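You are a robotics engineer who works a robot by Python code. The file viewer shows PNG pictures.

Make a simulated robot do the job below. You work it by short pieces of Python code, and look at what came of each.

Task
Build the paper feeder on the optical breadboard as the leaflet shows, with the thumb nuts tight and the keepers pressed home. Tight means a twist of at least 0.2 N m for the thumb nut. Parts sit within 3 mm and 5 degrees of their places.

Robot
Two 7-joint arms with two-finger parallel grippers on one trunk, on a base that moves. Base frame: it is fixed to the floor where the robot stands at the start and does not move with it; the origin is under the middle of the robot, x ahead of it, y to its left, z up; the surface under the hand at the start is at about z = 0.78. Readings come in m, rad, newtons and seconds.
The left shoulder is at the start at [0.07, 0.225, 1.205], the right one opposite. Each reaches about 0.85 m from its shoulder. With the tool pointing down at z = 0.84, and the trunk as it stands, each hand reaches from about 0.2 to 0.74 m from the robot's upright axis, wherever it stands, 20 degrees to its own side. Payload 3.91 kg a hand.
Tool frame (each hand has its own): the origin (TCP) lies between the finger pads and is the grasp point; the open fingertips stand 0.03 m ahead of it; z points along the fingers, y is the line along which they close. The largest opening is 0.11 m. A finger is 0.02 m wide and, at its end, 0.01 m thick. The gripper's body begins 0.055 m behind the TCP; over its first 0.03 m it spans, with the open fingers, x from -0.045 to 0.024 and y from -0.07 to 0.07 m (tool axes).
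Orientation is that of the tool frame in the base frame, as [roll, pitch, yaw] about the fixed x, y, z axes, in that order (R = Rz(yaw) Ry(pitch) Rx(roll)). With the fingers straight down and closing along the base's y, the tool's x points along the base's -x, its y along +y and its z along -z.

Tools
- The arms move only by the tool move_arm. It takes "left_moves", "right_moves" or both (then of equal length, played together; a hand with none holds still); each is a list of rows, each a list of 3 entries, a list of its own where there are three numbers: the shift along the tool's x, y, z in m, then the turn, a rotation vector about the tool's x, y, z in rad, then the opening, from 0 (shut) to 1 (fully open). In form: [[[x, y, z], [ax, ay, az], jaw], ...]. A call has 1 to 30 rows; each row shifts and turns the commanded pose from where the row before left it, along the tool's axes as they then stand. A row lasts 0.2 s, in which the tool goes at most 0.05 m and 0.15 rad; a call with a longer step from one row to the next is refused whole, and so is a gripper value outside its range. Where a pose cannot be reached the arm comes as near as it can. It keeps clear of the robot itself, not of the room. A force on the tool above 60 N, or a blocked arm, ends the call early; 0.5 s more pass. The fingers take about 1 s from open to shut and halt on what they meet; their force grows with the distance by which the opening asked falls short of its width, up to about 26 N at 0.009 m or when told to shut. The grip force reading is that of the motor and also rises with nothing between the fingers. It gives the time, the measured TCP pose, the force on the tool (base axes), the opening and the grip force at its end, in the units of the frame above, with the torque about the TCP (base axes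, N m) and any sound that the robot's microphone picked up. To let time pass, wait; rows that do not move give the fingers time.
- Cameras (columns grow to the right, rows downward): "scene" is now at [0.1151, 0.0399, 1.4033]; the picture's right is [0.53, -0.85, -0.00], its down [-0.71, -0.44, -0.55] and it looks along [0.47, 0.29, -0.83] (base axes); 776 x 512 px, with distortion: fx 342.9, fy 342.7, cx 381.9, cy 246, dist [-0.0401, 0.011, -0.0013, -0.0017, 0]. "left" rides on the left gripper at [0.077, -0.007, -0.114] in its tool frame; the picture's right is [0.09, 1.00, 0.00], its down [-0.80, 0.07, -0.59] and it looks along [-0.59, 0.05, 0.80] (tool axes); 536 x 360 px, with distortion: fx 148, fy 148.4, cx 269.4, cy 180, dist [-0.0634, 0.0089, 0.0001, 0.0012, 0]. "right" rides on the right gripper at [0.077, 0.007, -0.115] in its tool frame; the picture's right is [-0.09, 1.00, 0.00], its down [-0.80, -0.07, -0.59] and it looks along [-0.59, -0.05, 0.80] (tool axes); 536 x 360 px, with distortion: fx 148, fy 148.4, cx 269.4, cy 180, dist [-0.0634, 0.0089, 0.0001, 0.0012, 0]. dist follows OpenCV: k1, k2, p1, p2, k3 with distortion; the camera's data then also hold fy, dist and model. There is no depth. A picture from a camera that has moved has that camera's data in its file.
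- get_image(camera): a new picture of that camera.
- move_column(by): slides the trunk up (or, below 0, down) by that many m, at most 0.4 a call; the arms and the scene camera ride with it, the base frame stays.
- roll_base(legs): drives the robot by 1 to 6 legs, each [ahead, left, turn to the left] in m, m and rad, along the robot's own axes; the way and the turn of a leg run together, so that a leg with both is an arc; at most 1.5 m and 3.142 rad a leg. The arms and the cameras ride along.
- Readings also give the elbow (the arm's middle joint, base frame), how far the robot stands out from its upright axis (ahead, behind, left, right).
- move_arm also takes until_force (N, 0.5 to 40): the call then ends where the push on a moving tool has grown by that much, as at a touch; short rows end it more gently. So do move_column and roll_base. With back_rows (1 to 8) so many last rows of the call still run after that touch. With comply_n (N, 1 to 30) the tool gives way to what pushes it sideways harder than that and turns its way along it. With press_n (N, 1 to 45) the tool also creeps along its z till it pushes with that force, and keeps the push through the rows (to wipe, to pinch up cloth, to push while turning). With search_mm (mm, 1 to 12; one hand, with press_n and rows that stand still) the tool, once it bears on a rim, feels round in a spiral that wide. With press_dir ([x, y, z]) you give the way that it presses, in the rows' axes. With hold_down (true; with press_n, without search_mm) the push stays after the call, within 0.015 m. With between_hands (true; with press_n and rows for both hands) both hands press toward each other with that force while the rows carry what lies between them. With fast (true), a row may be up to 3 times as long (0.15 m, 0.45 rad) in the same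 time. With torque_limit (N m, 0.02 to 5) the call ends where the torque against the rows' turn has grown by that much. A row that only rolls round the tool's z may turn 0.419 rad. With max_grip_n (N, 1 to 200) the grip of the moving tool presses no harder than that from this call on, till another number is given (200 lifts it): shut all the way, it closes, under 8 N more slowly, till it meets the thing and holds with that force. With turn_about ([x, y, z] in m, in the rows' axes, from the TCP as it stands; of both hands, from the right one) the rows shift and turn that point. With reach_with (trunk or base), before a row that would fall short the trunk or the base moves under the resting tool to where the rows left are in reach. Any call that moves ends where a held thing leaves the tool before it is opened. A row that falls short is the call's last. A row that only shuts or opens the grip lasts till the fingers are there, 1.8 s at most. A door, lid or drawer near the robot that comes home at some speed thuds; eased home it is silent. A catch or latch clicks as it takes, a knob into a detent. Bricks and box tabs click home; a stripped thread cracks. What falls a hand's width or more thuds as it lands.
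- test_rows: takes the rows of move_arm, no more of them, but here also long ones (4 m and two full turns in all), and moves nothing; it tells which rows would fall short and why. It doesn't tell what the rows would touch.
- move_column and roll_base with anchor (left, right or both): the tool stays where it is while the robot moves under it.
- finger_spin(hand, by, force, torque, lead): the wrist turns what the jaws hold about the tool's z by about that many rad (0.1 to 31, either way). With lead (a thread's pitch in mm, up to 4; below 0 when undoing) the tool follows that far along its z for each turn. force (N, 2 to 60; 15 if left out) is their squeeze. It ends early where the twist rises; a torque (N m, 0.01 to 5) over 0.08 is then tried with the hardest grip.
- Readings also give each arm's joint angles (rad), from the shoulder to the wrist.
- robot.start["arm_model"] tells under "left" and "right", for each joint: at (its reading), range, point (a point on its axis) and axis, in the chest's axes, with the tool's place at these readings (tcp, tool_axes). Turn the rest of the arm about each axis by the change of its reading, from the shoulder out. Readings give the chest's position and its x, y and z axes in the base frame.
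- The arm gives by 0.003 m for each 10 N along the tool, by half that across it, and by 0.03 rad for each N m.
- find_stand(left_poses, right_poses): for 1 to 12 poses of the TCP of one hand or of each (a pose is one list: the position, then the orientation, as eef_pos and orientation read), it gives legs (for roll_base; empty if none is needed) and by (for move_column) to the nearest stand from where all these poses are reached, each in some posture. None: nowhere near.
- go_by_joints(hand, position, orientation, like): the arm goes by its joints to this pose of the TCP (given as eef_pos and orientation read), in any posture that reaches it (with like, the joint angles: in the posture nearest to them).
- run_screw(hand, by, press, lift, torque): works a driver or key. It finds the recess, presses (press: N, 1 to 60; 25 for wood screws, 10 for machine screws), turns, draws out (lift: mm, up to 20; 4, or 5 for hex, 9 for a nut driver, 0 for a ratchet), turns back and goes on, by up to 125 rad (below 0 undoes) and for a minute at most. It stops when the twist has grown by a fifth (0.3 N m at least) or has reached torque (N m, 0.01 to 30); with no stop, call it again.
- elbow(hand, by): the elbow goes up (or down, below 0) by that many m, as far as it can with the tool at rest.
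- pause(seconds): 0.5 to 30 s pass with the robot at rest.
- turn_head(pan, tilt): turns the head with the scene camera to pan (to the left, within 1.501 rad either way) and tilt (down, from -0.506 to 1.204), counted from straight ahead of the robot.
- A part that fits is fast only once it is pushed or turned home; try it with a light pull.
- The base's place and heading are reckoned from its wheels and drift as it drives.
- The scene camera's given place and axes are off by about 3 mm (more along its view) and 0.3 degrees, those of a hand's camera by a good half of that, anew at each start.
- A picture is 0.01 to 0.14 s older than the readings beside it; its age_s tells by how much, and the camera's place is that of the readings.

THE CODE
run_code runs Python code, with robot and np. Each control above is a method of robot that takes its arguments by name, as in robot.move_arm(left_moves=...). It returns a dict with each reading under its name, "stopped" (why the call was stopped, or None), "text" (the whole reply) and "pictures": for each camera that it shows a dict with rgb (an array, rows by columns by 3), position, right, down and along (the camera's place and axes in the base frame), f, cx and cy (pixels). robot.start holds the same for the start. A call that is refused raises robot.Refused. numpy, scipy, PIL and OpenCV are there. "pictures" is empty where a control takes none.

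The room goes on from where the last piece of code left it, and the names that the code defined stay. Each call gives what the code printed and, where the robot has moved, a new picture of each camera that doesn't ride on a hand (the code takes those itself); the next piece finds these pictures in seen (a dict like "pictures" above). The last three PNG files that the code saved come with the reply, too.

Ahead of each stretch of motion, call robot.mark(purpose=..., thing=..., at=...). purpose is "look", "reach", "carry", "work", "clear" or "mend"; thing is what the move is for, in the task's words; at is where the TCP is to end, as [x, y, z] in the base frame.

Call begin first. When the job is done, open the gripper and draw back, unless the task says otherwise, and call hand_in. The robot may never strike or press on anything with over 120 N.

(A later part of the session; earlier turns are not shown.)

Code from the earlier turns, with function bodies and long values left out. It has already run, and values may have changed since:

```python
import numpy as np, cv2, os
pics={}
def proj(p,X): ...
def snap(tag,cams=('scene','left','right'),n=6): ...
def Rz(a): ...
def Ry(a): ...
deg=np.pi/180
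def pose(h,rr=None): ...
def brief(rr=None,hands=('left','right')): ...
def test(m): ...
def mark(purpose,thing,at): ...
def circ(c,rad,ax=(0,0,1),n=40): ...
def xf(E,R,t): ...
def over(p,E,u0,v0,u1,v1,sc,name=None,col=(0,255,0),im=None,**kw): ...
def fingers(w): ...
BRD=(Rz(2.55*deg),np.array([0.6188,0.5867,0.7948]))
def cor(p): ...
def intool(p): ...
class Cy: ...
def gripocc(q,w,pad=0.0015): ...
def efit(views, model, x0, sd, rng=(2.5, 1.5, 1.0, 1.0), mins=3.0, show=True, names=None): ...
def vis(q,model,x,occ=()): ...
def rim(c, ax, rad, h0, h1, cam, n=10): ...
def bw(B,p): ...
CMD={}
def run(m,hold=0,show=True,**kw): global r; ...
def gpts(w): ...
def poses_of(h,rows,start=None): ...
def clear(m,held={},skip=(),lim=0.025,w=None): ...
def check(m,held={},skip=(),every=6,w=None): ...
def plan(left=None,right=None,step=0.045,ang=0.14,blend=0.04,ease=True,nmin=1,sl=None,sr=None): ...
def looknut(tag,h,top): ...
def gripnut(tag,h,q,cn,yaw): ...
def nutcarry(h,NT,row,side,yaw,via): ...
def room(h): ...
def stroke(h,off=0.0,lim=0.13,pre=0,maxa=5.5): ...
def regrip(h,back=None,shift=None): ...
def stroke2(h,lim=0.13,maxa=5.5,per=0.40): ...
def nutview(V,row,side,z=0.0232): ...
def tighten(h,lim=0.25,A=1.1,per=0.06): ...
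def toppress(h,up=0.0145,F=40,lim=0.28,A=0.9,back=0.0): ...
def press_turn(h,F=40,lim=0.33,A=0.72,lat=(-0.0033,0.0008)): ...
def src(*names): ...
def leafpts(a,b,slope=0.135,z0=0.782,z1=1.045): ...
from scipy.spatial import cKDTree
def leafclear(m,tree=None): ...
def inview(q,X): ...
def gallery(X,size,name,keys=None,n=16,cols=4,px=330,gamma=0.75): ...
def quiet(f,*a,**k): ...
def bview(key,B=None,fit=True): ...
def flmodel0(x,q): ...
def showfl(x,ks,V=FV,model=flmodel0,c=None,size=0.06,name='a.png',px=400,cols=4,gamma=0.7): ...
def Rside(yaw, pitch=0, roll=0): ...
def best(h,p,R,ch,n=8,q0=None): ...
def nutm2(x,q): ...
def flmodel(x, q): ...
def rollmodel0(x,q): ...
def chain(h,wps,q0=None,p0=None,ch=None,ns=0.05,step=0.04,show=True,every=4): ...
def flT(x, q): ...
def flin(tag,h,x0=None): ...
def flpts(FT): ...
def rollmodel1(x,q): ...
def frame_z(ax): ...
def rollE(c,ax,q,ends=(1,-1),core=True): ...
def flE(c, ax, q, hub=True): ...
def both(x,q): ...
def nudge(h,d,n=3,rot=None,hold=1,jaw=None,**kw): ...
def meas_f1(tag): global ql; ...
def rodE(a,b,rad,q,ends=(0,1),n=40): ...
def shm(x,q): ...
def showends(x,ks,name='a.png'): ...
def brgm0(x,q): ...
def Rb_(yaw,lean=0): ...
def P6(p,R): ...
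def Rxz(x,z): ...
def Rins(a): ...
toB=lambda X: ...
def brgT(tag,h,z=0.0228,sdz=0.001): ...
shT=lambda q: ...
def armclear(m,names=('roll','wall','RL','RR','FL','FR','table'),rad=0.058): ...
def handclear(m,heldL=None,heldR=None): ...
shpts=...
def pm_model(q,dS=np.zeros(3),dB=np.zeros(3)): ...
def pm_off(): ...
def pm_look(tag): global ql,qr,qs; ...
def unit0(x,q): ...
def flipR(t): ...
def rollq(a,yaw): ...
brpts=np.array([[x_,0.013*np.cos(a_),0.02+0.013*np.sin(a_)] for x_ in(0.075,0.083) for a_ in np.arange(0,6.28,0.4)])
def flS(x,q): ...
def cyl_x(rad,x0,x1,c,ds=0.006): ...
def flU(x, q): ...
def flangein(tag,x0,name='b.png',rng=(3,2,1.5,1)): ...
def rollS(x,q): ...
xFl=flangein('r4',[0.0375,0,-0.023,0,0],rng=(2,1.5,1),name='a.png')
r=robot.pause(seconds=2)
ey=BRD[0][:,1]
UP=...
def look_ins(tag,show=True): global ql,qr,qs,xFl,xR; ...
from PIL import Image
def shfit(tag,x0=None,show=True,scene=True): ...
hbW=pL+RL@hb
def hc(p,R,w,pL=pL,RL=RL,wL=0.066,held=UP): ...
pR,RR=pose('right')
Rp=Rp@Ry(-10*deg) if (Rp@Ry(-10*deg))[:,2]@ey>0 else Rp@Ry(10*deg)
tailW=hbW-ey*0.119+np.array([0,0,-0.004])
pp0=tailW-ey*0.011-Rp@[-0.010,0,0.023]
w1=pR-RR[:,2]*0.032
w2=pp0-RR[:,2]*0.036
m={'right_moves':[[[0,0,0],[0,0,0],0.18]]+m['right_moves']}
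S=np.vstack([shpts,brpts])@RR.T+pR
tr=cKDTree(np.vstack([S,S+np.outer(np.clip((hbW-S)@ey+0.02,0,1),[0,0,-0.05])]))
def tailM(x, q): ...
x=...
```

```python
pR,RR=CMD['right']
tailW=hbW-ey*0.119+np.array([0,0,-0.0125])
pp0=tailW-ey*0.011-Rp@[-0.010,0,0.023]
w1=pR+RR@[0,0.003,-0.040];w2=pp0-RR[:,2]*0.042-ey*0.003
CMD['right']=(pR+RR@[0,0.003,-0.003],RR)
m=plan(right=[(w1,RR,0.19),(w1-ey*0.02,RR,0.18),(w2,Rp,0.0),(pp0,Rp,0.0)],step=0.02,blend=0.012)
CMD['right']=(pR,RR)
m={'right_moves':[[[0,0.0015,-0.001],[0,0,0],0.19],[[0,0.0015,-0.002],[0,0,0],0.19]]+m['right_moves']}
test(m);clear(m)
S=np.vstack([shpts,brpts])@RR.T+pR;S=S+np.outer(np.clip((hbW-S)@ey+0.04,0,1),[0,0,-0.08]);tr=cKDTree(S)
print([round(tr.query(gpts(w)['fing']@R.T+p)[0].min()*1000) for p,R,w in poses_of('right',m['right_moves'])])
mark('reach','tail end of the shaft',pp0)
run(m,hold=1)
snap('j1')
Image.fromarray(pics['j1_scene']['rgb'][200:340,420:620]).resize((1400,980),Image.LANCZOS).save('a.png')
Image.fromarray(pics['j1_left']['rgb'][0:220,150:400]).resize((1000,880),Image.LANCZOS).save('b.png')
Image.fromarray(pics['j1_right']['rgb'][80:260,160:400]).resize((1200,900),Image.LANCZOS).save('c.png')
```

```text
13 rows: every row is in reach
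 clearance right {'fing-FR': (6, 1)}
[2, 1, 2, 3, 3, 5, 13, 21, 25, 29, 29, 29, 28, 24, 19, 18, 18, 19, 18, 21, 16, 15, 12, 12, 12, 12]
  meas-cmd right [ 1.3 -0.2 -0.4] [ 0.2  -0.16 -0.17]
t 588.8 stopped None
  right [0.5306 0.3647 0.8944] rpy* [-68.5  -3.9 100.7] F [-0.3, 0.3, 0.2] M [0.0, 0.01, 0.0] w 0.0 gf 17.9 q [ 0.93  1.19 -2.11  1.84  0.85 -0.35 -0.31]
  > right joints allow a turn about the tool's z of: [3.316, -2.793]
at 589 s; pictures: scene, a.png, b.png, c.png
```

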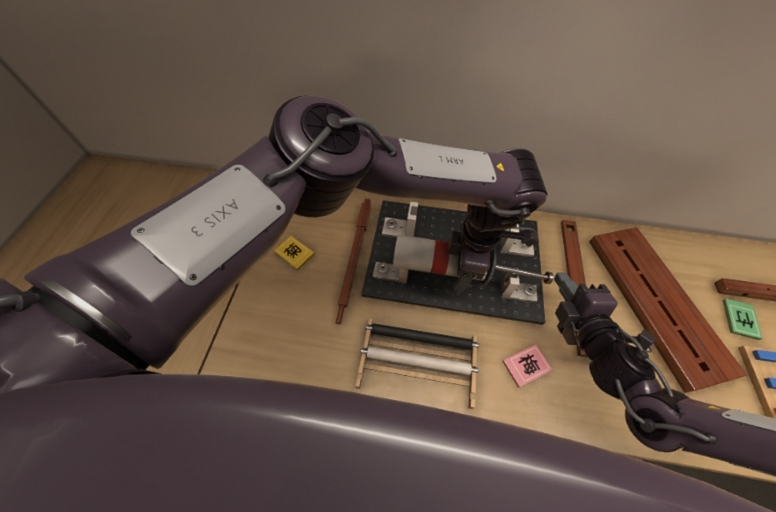

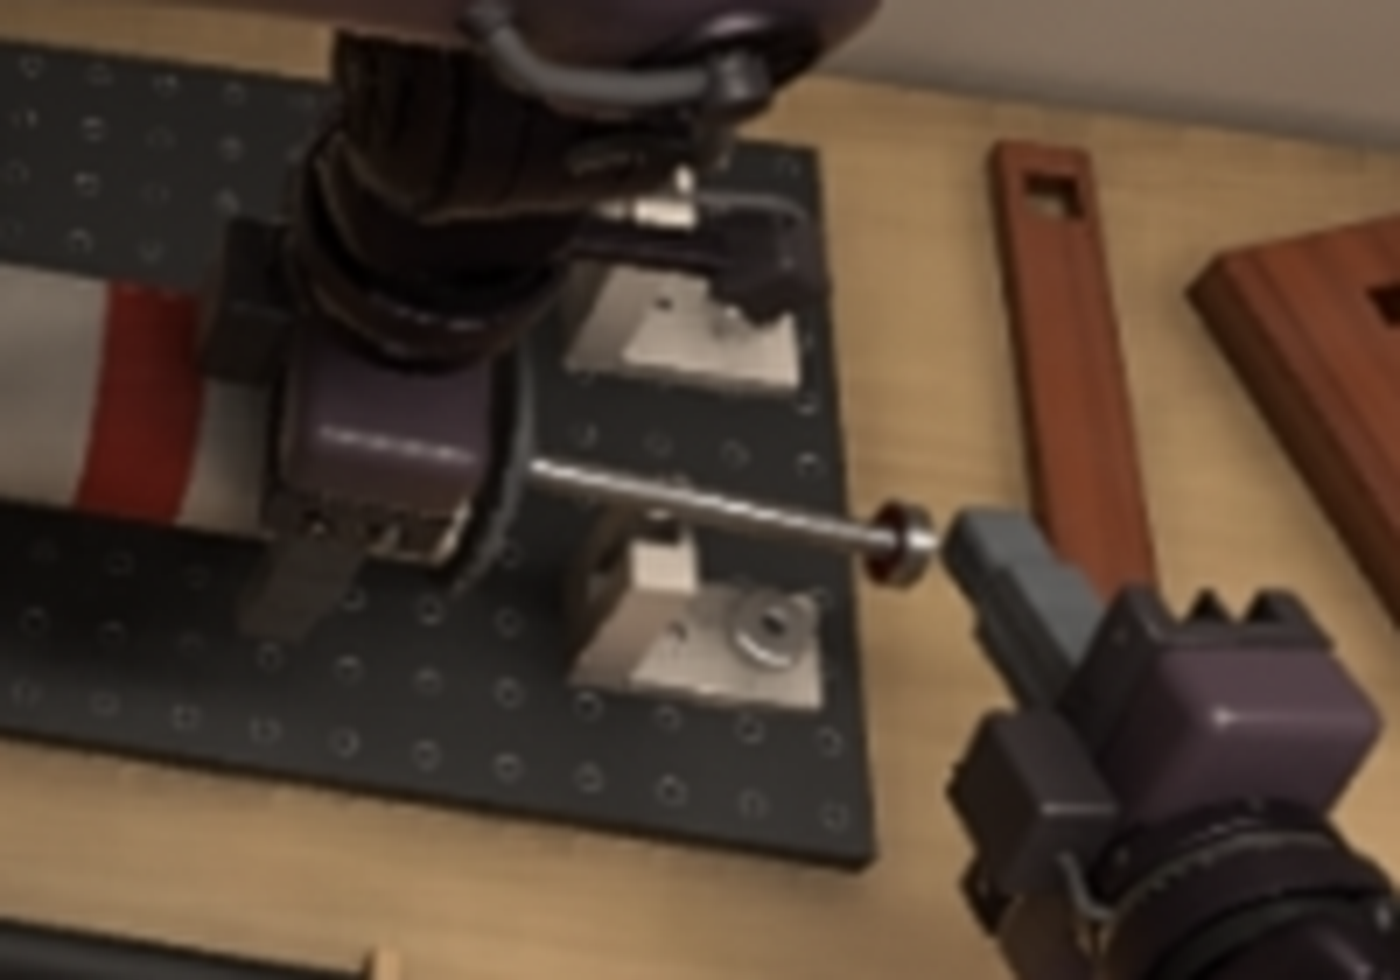

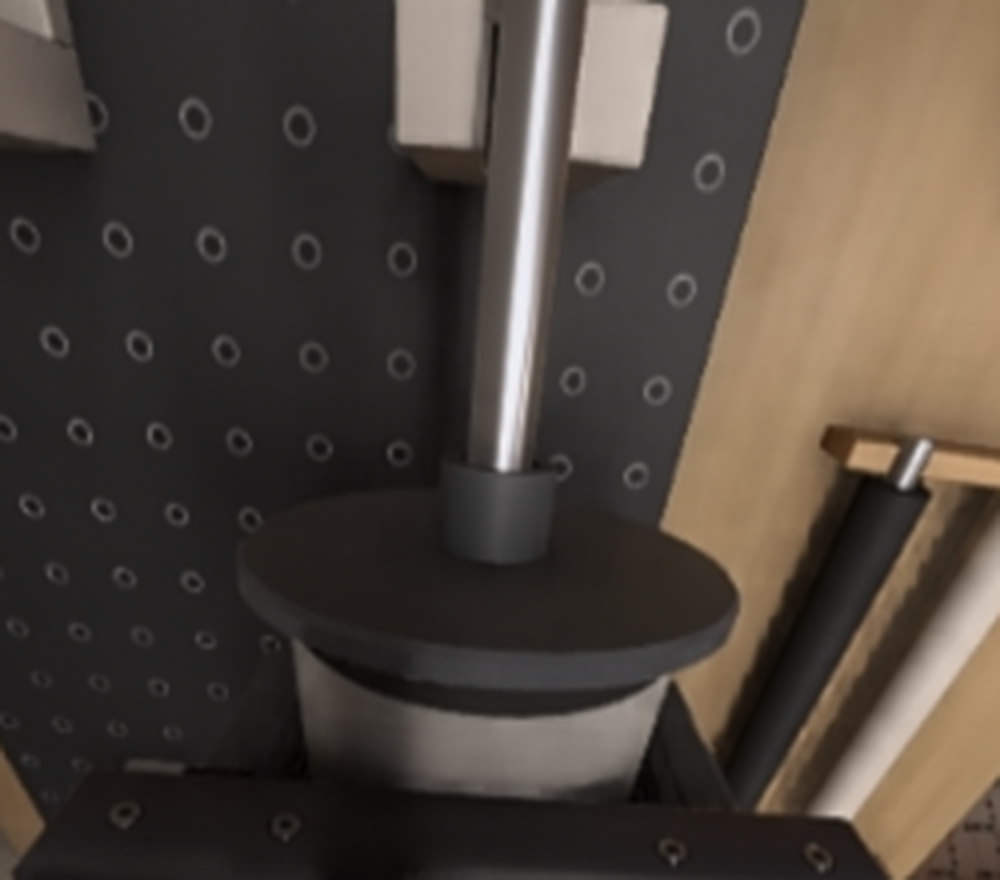

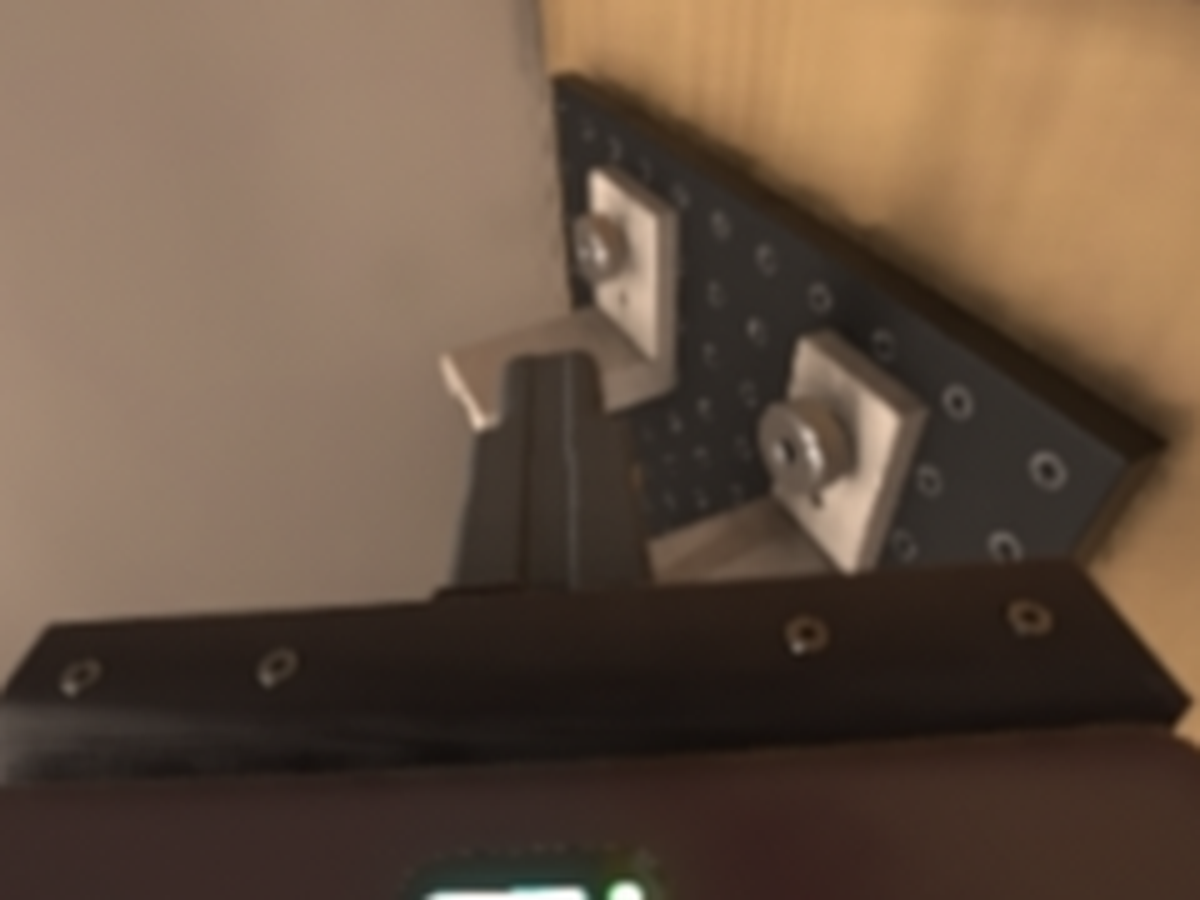

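```python
qq=intool(pics['j1_left']);pL,RL=pose('left');qs=cor(pics['j1_scene']);pR,RR=pose('right')
def shM(x,q):
    a=np.array([0.058,x[0],x[1]]);d=Rz(x[2])@Ry(x[3])@np.array([1.,0,0]);return rodE(a,a+d*0.06,0.005,q,ends=(),n=70)
x=efit([(qq,[])],shM,[0.001,-0.0195,0.03,-0.03],[.002,.001,.05,.01],names='y z yaw pitch'.split(),rng=(4,3,2,1,1),mins=2)
d=RL@Rz(x[2])@Ry(x[3])@np.array([1.,0,0]);a=pL+RL@np.array([0.058,x[0],x[1]]);print('dir board',d@BRD[0],'a',(a-BRD[1])@BRD[0])
E=[]
for dz in (0,):
    t=a+d*0.1165+np.array([0,0,dz]);E+=rodE(a,t,0.005,qs)[0]+circ(t-d*0.001,0.013,d,n=33)+circ(t-d*0.009,0.013,d,n=33);print('tail in R tool',RR.T@(t-pR),'board',(t-BRD[1])@BRD[0])
E+=xf(fingers(0.0),RR,pR) if True else []
over(qs,E,485,250,585,310,15,gamma=0.7,name='a.png')
qr=cor(pics['j1_right']);qr0=intool(pics['j1_right']);tt=RR.T@(t-pR);dd=RR.T@d
over(qr0,circ(tt-dd*0.001,0.013,dd,n=33)+circ(tt,0.004,dd,n=33)+fingers(0.0),230,135,320,205,12,gamma=0.6,name='b.png')
```

```text
pts [74] rms 0.21
  y=4.16(0.06) z=-17.71(0.75) yaw=-5.36(1.58) pitch=-33.79(9.89)
dir board [ 0.0006 -0.9951 -0.0986] a [-0.0806 -0.0627  0.0943]
tail in R tool [-0.0221  0.007   0.0216] board [-0.0806 -0.1786  0.0828]
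at 589 s; pictures: a.png, b.png
```

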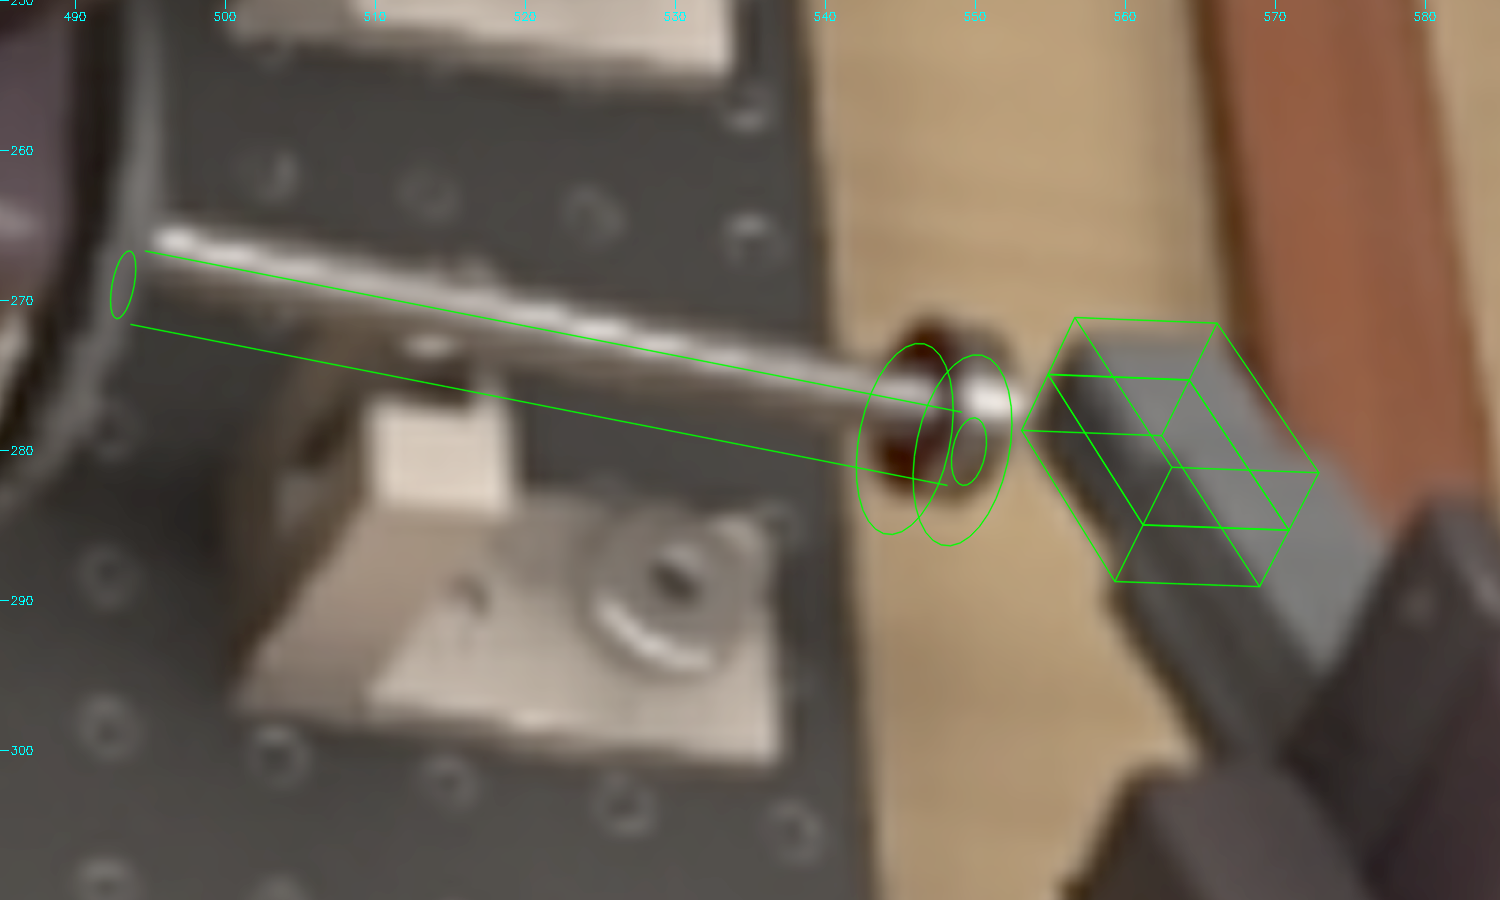

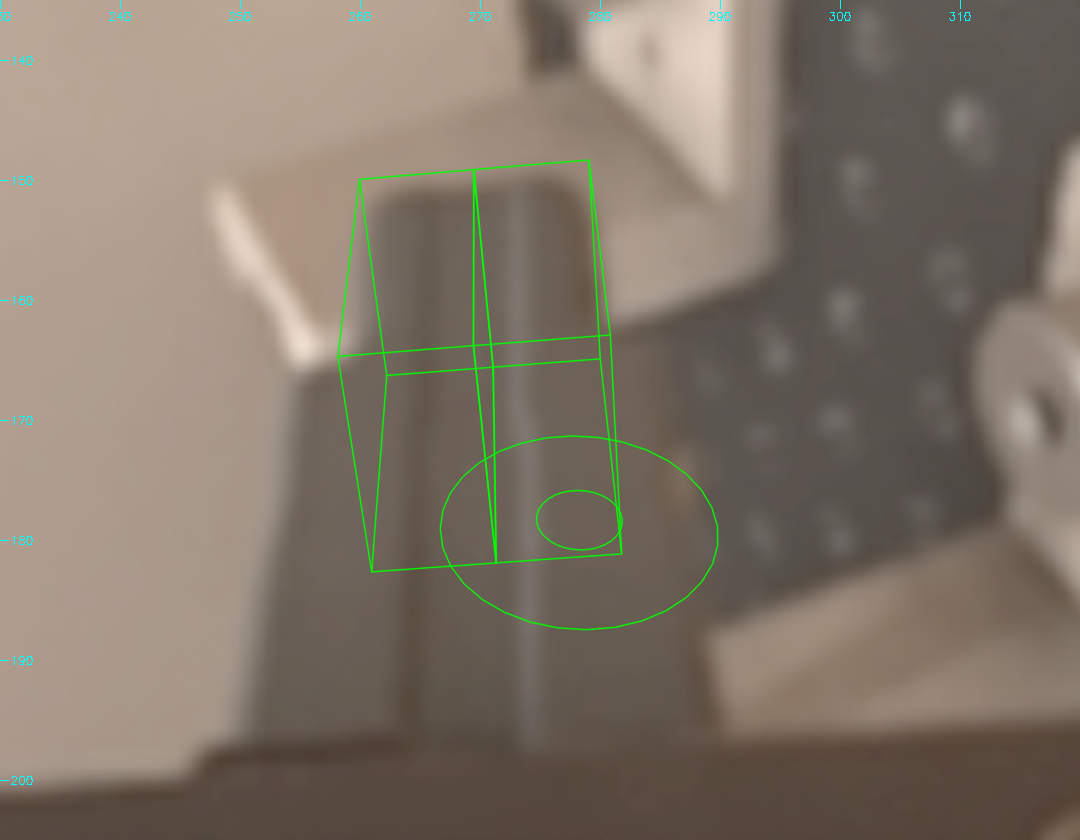

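```python
def ptool(s,z): return bw(BRD,[-0.0765,-0.060-0.119+s,z])-Rp@[-0.010,0,0.0205]
wp=[(ptool(-0.004,0.0875),Rp,0.0),(ptool(0.035,0.0955),Rp,0.0),(ptool(0.065,0.1005),Rp,0.0)]
m=plan(right=wp,step=0.005,blend=0.004,ease=False);clear(m);print(len(m['right_moves']))
mark('work','shaft through the roll',ptool(0.109,0.1015))
run(m,hold=1,until_force=5);brief(hands=('left',))
snap('j2')
Image.fromarray(pics['j2_scene']['rgb'][200:340,380:580]).resize((1400,980),Image.LANCZOS).save('a.png')
Image.fromarray(pics['j2_left']['rgb'][0:220,150:400]).resize((1000,880),Image.LANCZOS).save('b.png')
```

```text
clearance right {'fing-FR': (14, 13)}
16
  meas-cmd right [ 0.7 -0.3  1.2] [ 0.2  -0.16 -0.12]
t 592.4 stopped None
  right [0.5298 0.4411 0.9073] rpy* [-68.5   -3.9  100.76] F [0.4, 0.2, -1.4] M [0.02, -0.02, -0.02] w 0.0 gf 18.2 q [ 0.89  1.05 -2.05  1.92  0.91 -0.53 -0.45]
  > right joints allow a turn about the tool's z of: [3.665, -2.618]
t 592.4 stopped None
  left [0.5434 0.5657 0.8791] rpy* [ 0.15 -3.55 91.25] F [-1.5, 0.7, -4.0] M [-0.1, 0.01, 0.03] w 0.0658 gf 25.8 q [ 1.46 -0.26 -2.07  0.9  -1.18  0.18 -1.89]
  > right joints allow a turn about the tool's z of: [3.665, -2.618]
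at 592 s; pictures: scene, a.png, b.png
```

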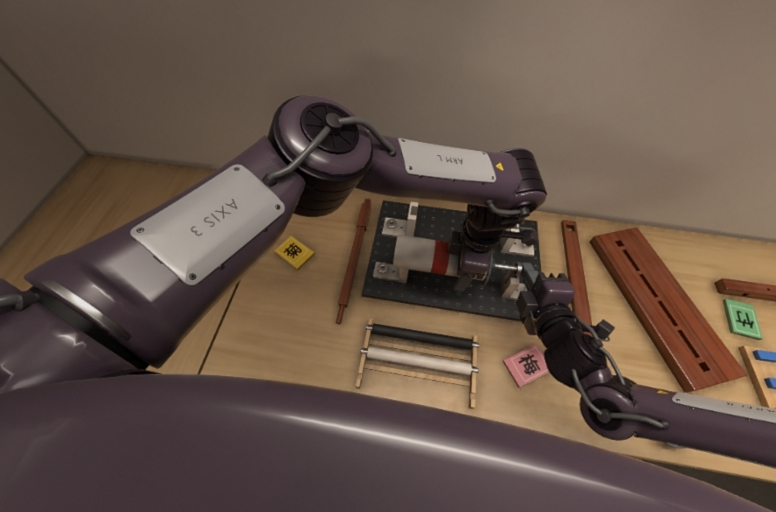

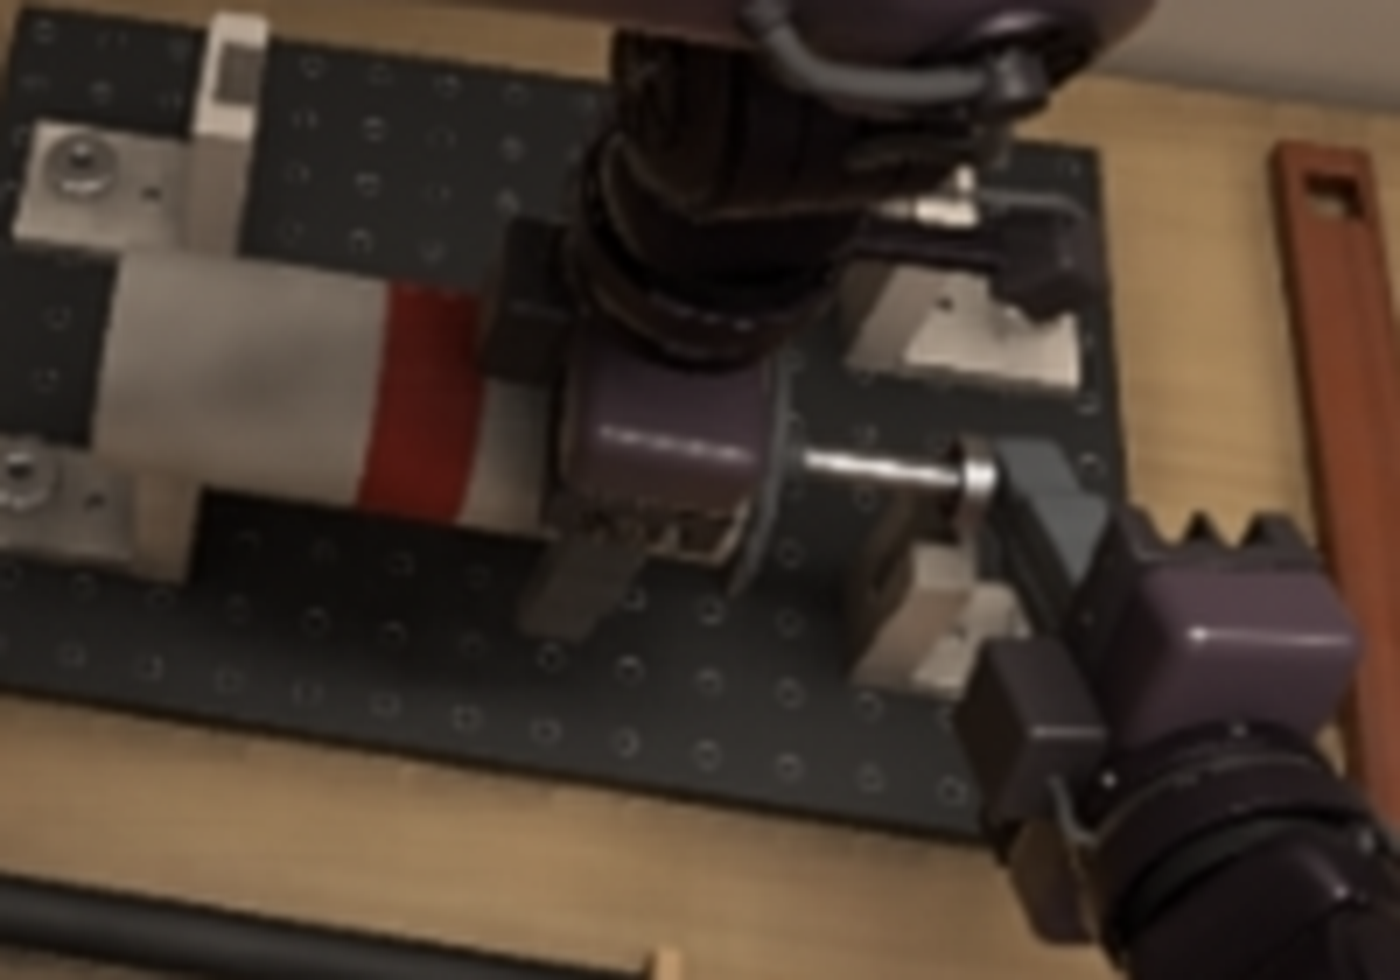

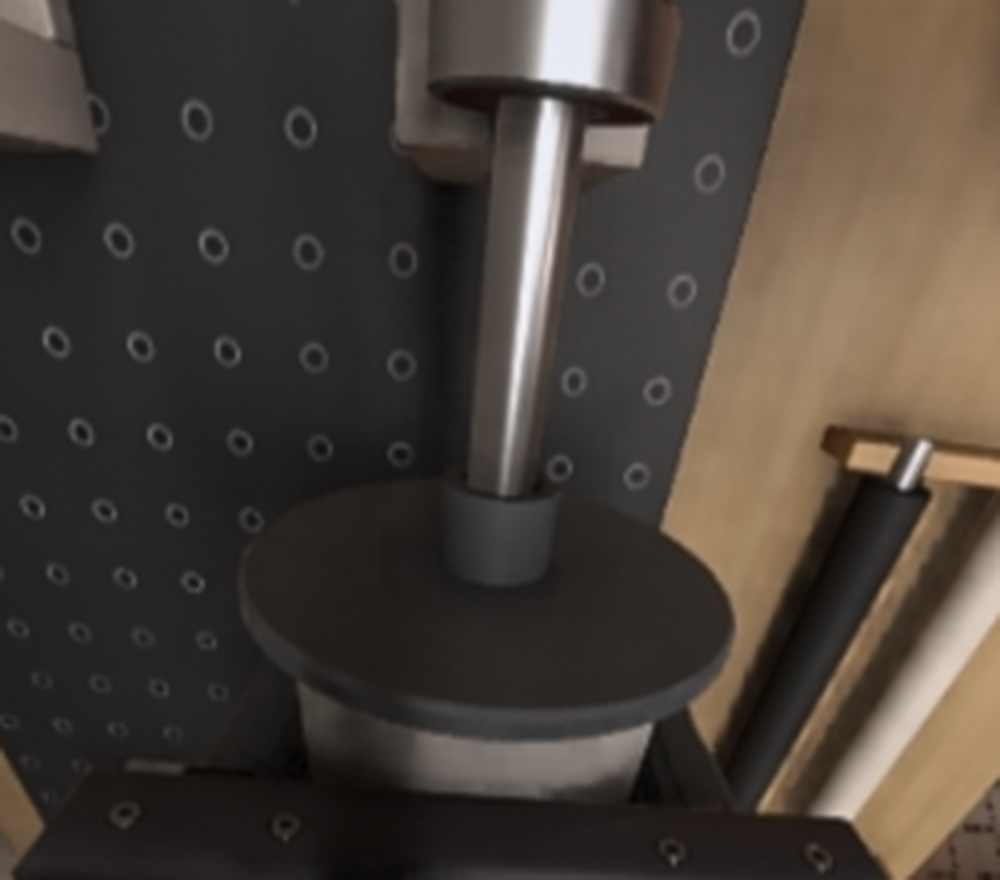

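```python
def look_tail(tag,s0,y0=0.002,nm='a.png'):
    global xFl
    qq=intool(pics[tag+'_left']);xFl=flangein(tag,np.array([0.0372,0.0005,-0.0228,0.07,0.02]),rng=(4,3,2,1.5,1),name=None)
    ax=Ry(xFl[3])@Rz(xFl[4])@np.array([1.,0,0]);hb=xFl[:3]+0.018*ax
    def M(x,q):
        c=hb+ax*x[0]+np.array([0,x[1],x[2]])
        return rim(c,ax,0.013,0.001,0.007,q['position'],n=8)+circ(c+ax*0.0002,0.0128,ax,n=61),[Cy(0.0126,0.0003,0.0077,frame_z(ax),c)]
    x=efit([(qq,[])],M,[s0,y0,0],[.004,.003,.001],names='s y z'.split(),rng=(5,4,3,2,1))
    rd=pics[tag+'_left']['read'];pL,RL=pose('left',rd);pR,RR=pose('right',rd)
    E=xf(xf(fingers(rd['right_grip_width']),RR,pR),RL.T,-RL.T@pL)
    c=hb+ax*x[0]+np.array([0,x[1],x[2]]);cw=pL+RL@c;print('bearing inner face board',(cw-BRD[1])@BRD[0],'in R tool',RR.T@(cw-pR),'hub board',(pL+RL@hb-BRD[1])@BRD[0])
    over(qq,vis(qq,flU,xFl)+vis(qq,M,x)+E,200,0,350,190,6,gamma=0.7,name=nm);return x,c
xb,cb=look_tail('j2',0.044)
```

```text
pts [180] rms 0.24
  x=38.47(0.06) y=-0.22(0.04) z=-23.91(0.11) pitch=117.37(2.18) yaw=1.68(1.60)
pts [15] rms 0.34
  s=43.13(0.18) y=4.15(0.19) z=-0.10(0.71)
bearing inner face board [-0.0804 -0.1045  0.1054] in R tool [-0.0207 -0.0016  0.0166] hub board [-0.076  -0.0614  0.1029]
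at 592 s; pictures: a.png
```

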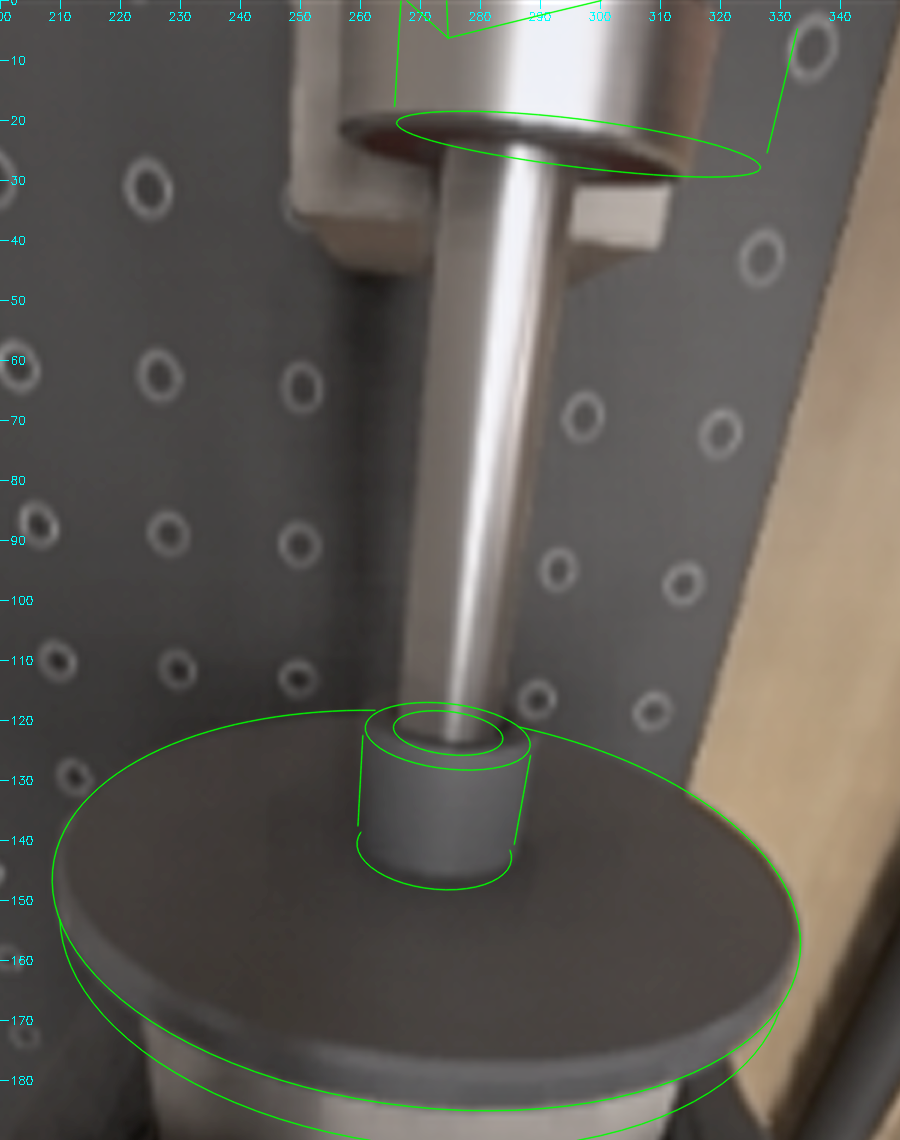

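```python
m=plan(right=[(ptool(0.1065,0.1015),Rp,0.0)],step=0.005,ease=False);clear(m);handclear(m,heldL=UP)
run(m,hold=1,until_force=4);brief(hands=('left',))
snap('j3')
xb,cb=look_tail('j3',0.002,0.0)
Image.fromarray(pics['j3_scene']['rgb'][200:340,360:560]).resize((1400,980),Image.LANCZOS).save('b.png')
```

```text
clearance right {'fing-FR': (15, 1)}
 hands {'Lbody-Rbody': (25, 8), 'Lcam-Rbody': (22, 8), 'Lheld-Rfing': (10, 8)}
  meas-cmd right [ 1.8 -2.5  0.8] [ 0.34  0.04 -0.34]
t 594.6 stopped None
  right [0.5298 0.4804 0.9079] rpy* [-68.33  -4.07 100.53] F [-0.2, -0.5, 0.2] M [-0.02, 0.0, 0.0] w 0.0 gf 18.0 q [ 0.86  0.94 -2.02  1.92  0.96 -0.62 -0.52]
  > right joints allow a turn about the tool's z of: [3.665, -2.618]
t 594.6 stopped None
  left [0.5433 0.5658 0.8792] rpy* [ 0.09 -3.55 91.25] F [0.1, 1.4, -3.4] M [-0.1, -0.02, -0.02] w 0.0658 gf 25.6 q [ 1.46 -0.26 -2.07  0.9  -1.18  0.18 -1.89]
  > right joints allow a turn about the tool's z of: [3.665, -2.618]
pts [207] rms 0.3
  x=39.07(0.05) y=-0.47(0.04) z=-23.08(0.10) pitch=48.13(1.84) yaw=1.48(1.56)
pts [44] rms 0.18
  s=1.60(0.11) y=-0.17(0.05) z=-1.06(0.31)
bearing inner face board [-0.0757 -0.0636  0.1019] in R tool [-0.0215  0.0009  0.0217] hub board [-0.0759 -0.0619  0.1009]
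at 595 s; pictures: scene, a.png, b.png
```

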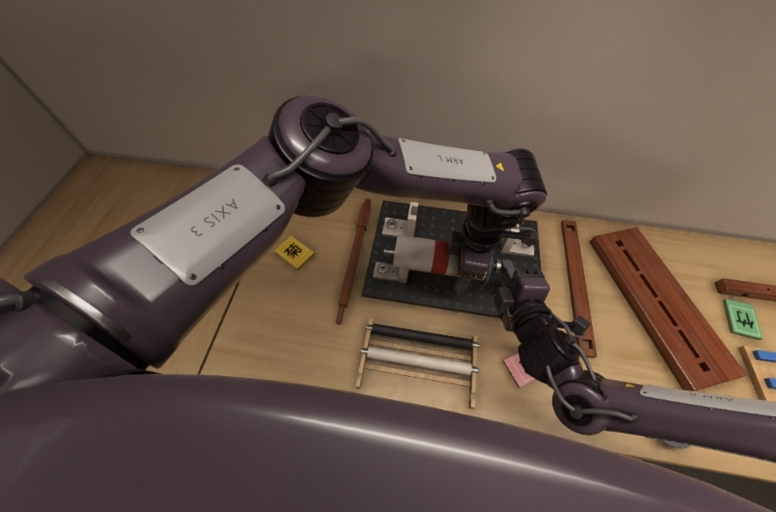

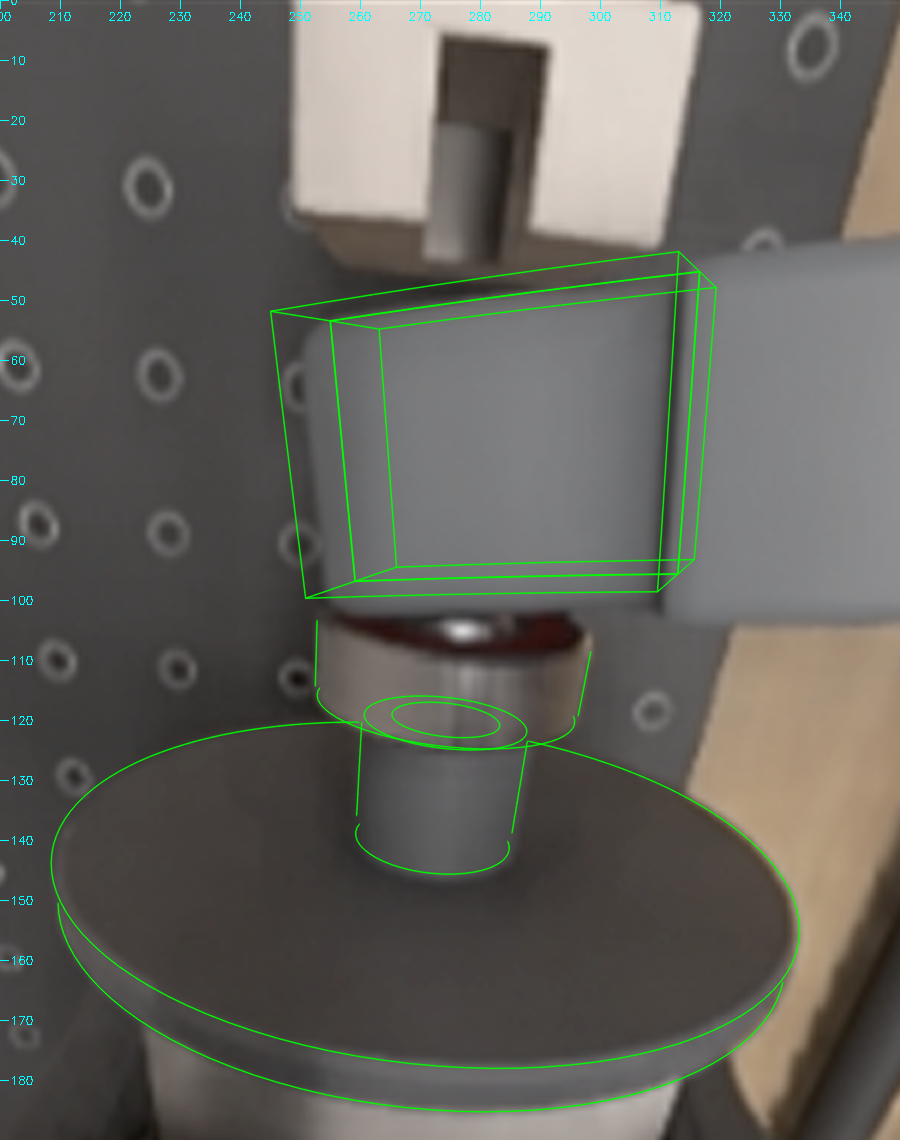

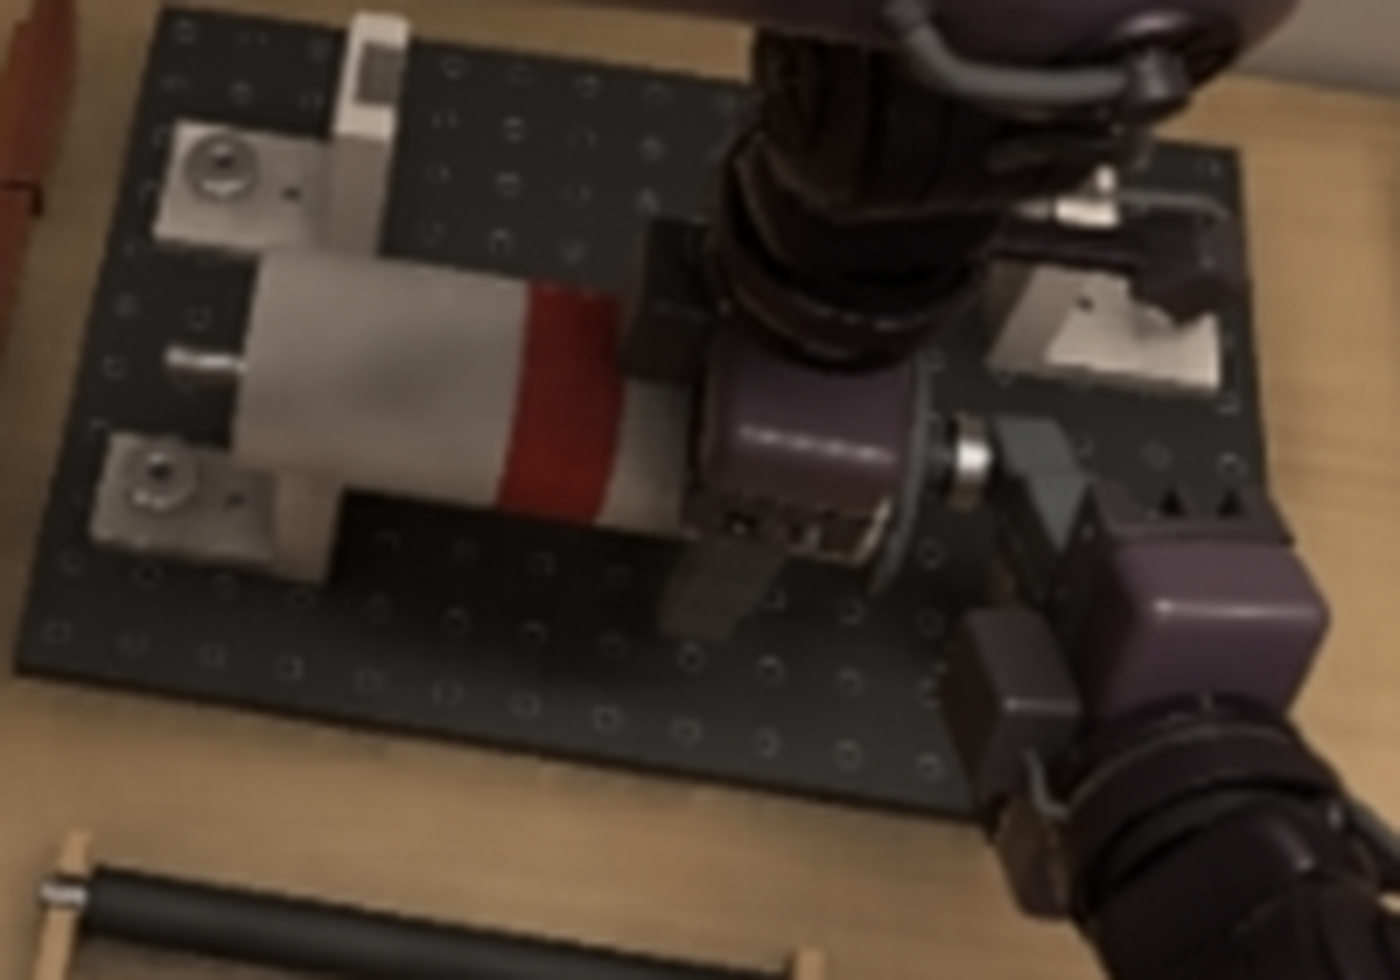

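```python
CMD['right']=pose('right');pR,RR=pose('right')
Rg=BRD[0]@Rins(20);Rg=Rg@Ry(-20*deg) if (Rg@Ry(-20*deg))[:,2]@ey>0 else Rg@Ry(20*deg)
cB=bw(BRD,[-0.0757,-0.0676,0.1019]);pg=cB-Rg@[-0.002,0,0.0195]
m0={'right_moves':[[list(map(float,RR.T@(-ey*0.002))),[0,0,0],0.0],[[0,0,0],[0,0,0],0.345]]}
m1=plan(right=[(pg,Rg,0.345)],step=0.01,ang=0.06,sr=(pR-ey*0.002,RR))
m={'right_moves':m0['right_moves']+[[a[0],a[1],0.345] for a in m1['right_moves']]}
check(m);handclear(m,heldL=UP)
print(hc(pg,Rg,0.026))
# plan of the left regrip, checked against the right hand at the bearing
pL,RL=pose('left');cR=bw(BRD,[-0.076,0.041,0.1012])
for a_ in (12,16,20):
    Rn=Rb_(-90,-a_);pn=cR-Rn@[0,0,0.008];print(a_,Rn[:,0]@BRD[0],Rn[:,2]@BRD[0])
    q,wst=chain('left',[(pL+[0,0,0.10],RL,1.0),((pL+pn)/2+[0,0,0.085],Rb_(181),1.0),(pn-Rn[:,2]*0.07,Rn,1.0),(pn,Rn,1.0)],show=(a_==16),every=3);print(np.round(q,2),wst)
    tip=cR+ey*0.121-[0,0,0.008];qq=intool(pics['j3_left']);print('tip px',proj(qq,Rn.T@(tip-pn)),'roll end',proj(qq,Rn.T@(cR+ey*0.094-pn)))
```

```text
7 rows: every row is in reach
 clearance right {'fing-FR': (8, 1)}
   5 [0.525 0.49  0.909] [ 0.89  0.98 -2.05  1.89  0.87 -0.42 -0.45] e 0.000 elbow [0.25 0.18 1.18]
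   6 [0.525 0.491 0.909] [ 0.89  0.98 -2.06  1.88  0.86 -0.4  -0.44] e 0.000 elbow [0.25 0.18 1.18]
 hands {'Lbody-Rbody': (27, 0), 'Lbody-Rfing': (27, 6), 'Lcam-Rbody': (17, 6), 'Lcam-Rfing': (27, 1), 'Lheld-Rfing': (10, 5)}
{'body-body': 29, 'body-fing': 29, 'cam-body': 18, 'held-fing': 5}
12 [-0.      0.9781  0.2079] [-0.      0.2079 -0.9781]
[ 1.6  -0.27 -2.22  1.02 -1.22  0.31  1.34] (np.float64(8.495863901732053e-16), np.float64(0.13450228503810263))
tip px [[281.0365  19.5079]] roll end [[277.9466  56.7897]]
16 [-0.      0.9613  0.2756] [-0.      0.2756 -0.9613]
   2 [0.543 0.567 0.979] [ 1.69 -0.18 -1.99  1.11 -1.28  0.29 -1.71] e 0.000 elbow [0.41 0.79 1.33]
   5 [0.543 0.572 0.979] [ 1.71 -0.16 -2.02  1.15 -1.23  0.31 -1.3 ] e 0.000 elbow [0.41 0.8  1.34]
   8 [0.543 0.578 0.979] [ 1.72 -0.13 -2.03  1.19 -1.2   0.32 -0.89] e 0.000 elbow [0.41 0.81 1.34]
   11 [0.543 0.583 0.979] [ 1.73 -0.09 -2.04  1.24 -1.17  0.32 -0.48] e 0.000 elbow [0.41 0.82 1.34]
   14 [0.543 0.587 0.978] [ 1.74 -0.08 -2.05  1.27 -1.16  0.29 -0.08] e 0.000 elbow [0.42 0.82 1.35]
   17 [0.543 0.587 0.977] [ 1.75 -0.13 -2.07  1.25 -1.19  0.28  0.33] e 0.000 elbow [0.41 0.81 1.35]
   20 [0.543 0.588 0.976] [ 1.75 -0.21 -2.1   1.18 -1.25  0.3   0.7 ] e 0.000 elbow [0.41 0.79 1.35]
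   23 [0.543 0.588 0.976] [ 1.74 -0.29 -2.14  1.07 -1.32  0.35  1.04] e 0.000 elbow [0.4  0.76 1.34]
   26 [0.542 0.598 0.943] [ 1.65 -0.35 -2.22  0.94 -1.33  0.38  1.3 ] e 0.000 elbow [0.4  0.75 1.31]
   27 [0.542 0.608 0.908] [ 1.57 -0.35 -2.26  0.91 -1.28  0.34  1.3 ] e 0.000 elbow [0.4  0.75 1.29]
[ 1.57 -0.35 -2.26  0.91 -1.28  0.34  1.3 ] (np.float64(8.411108006910117e-16), np.float64(0.04738738518532776))
tip px [[279.9832  26.5767]] roll end [[277.3374  59.856 ]]
20 [-0.      0.9397  0.342 ] [-0.      0.342  -0.9397]
[ 1.5  -0.4  -2.24  0.75 -1.41  0.3   1.2 ] (np.float64(0.03258428860783537), np.float64(0.0))
tip px [[278.992   33.5515]] roll end [[276.7318  63.2394]]
at 595 s; pictures: scene
```

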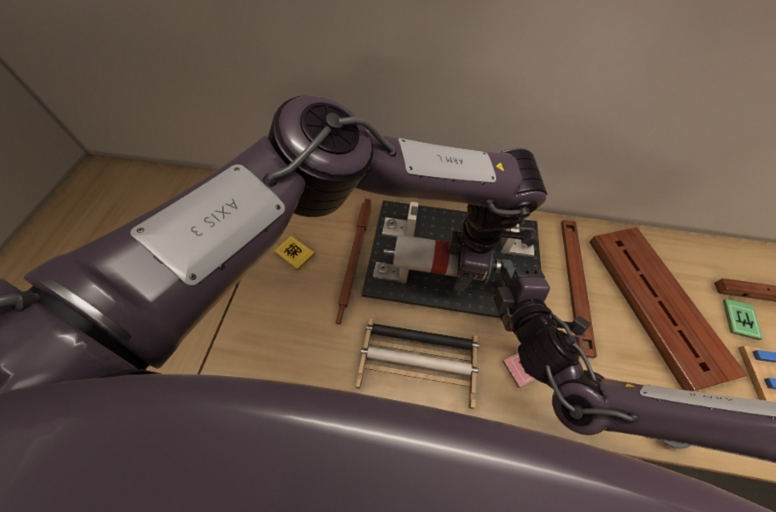

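```python
mark('reach','bearing 1',pg)
run(m,hold=1)
snap('j4')
qq=intool(pics['j4_right']);pR,RR=pose('right');cT=RR.T@(cB-pR);ax=RR.T@(-ey)
def bM(x,q):
    c=x[:3]-ax*0.004
    return rim(c,ax,0.013,0.001,0.007,q['position'],n=8)+circ(c+ax*0.0078,0.0128,ax,n=61)+circ(c+ax*0.008,0.011,ax,n=49),[Cy(0.0126,0.0003,0.0077,frame_z(ax),c)]
oc=gripocc(qq,r['right_grip_width'],0.0005);print('pred',cT)
x=efit([(qq,oc)],bM,cT,[.001,.003,.001],names='x y z'.split(),rng=(2.5,2,1.5,1))
over(qq,vis(qq,bM,x,oc)+fingers(r['right_grip_width']),225,130,320,200,13,gamma=0.6,name='b.png')
xb,cb=look_tail('j4',0.002,0.0)
```

```text
meas-cmd right [0.6 0.2 1. ] [0.08 0.07 0.04]
t 596.9 stopped None
  right [0.5296 0.4929 0.9076] rpy* [-71.08  -6.82 110.5 ] F [-0.6, 0.3, 0.8] M [-0.03, 0.0, 0.0] w 0.0381 gf 0.0 q [ 0.9   0.97 -2.06  1.88  0.86 -0.4  -0.43]
  > right joints allow a turn about the tool's z of: [3.665, -2.618]
pred [-0.0019  0.0011  0.0193]
pts [82] rms 0.22
  x=-1.97(0.35) y=1.37(0.10) z=19.24(0.58)
pts [78] rms 0.27
  x=38.61(0.11) y=-0.51(0.05) z=-23.51(0.12) pitch=136.85(4.14) yaw=-1.78(2.44)
pts [7] rms 0.21
  s=3.49(0.40) y=-1.33(0.23) z=0.06(1.00)
bearing inner face board [-0.0744 -0.065   0.103 ] in R tool [-0.004  -0.0004  0.0209] hub board [-0.0758 -0.0615  0.1028]
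at 597 s; pictures: scene, b.png, a.png
```

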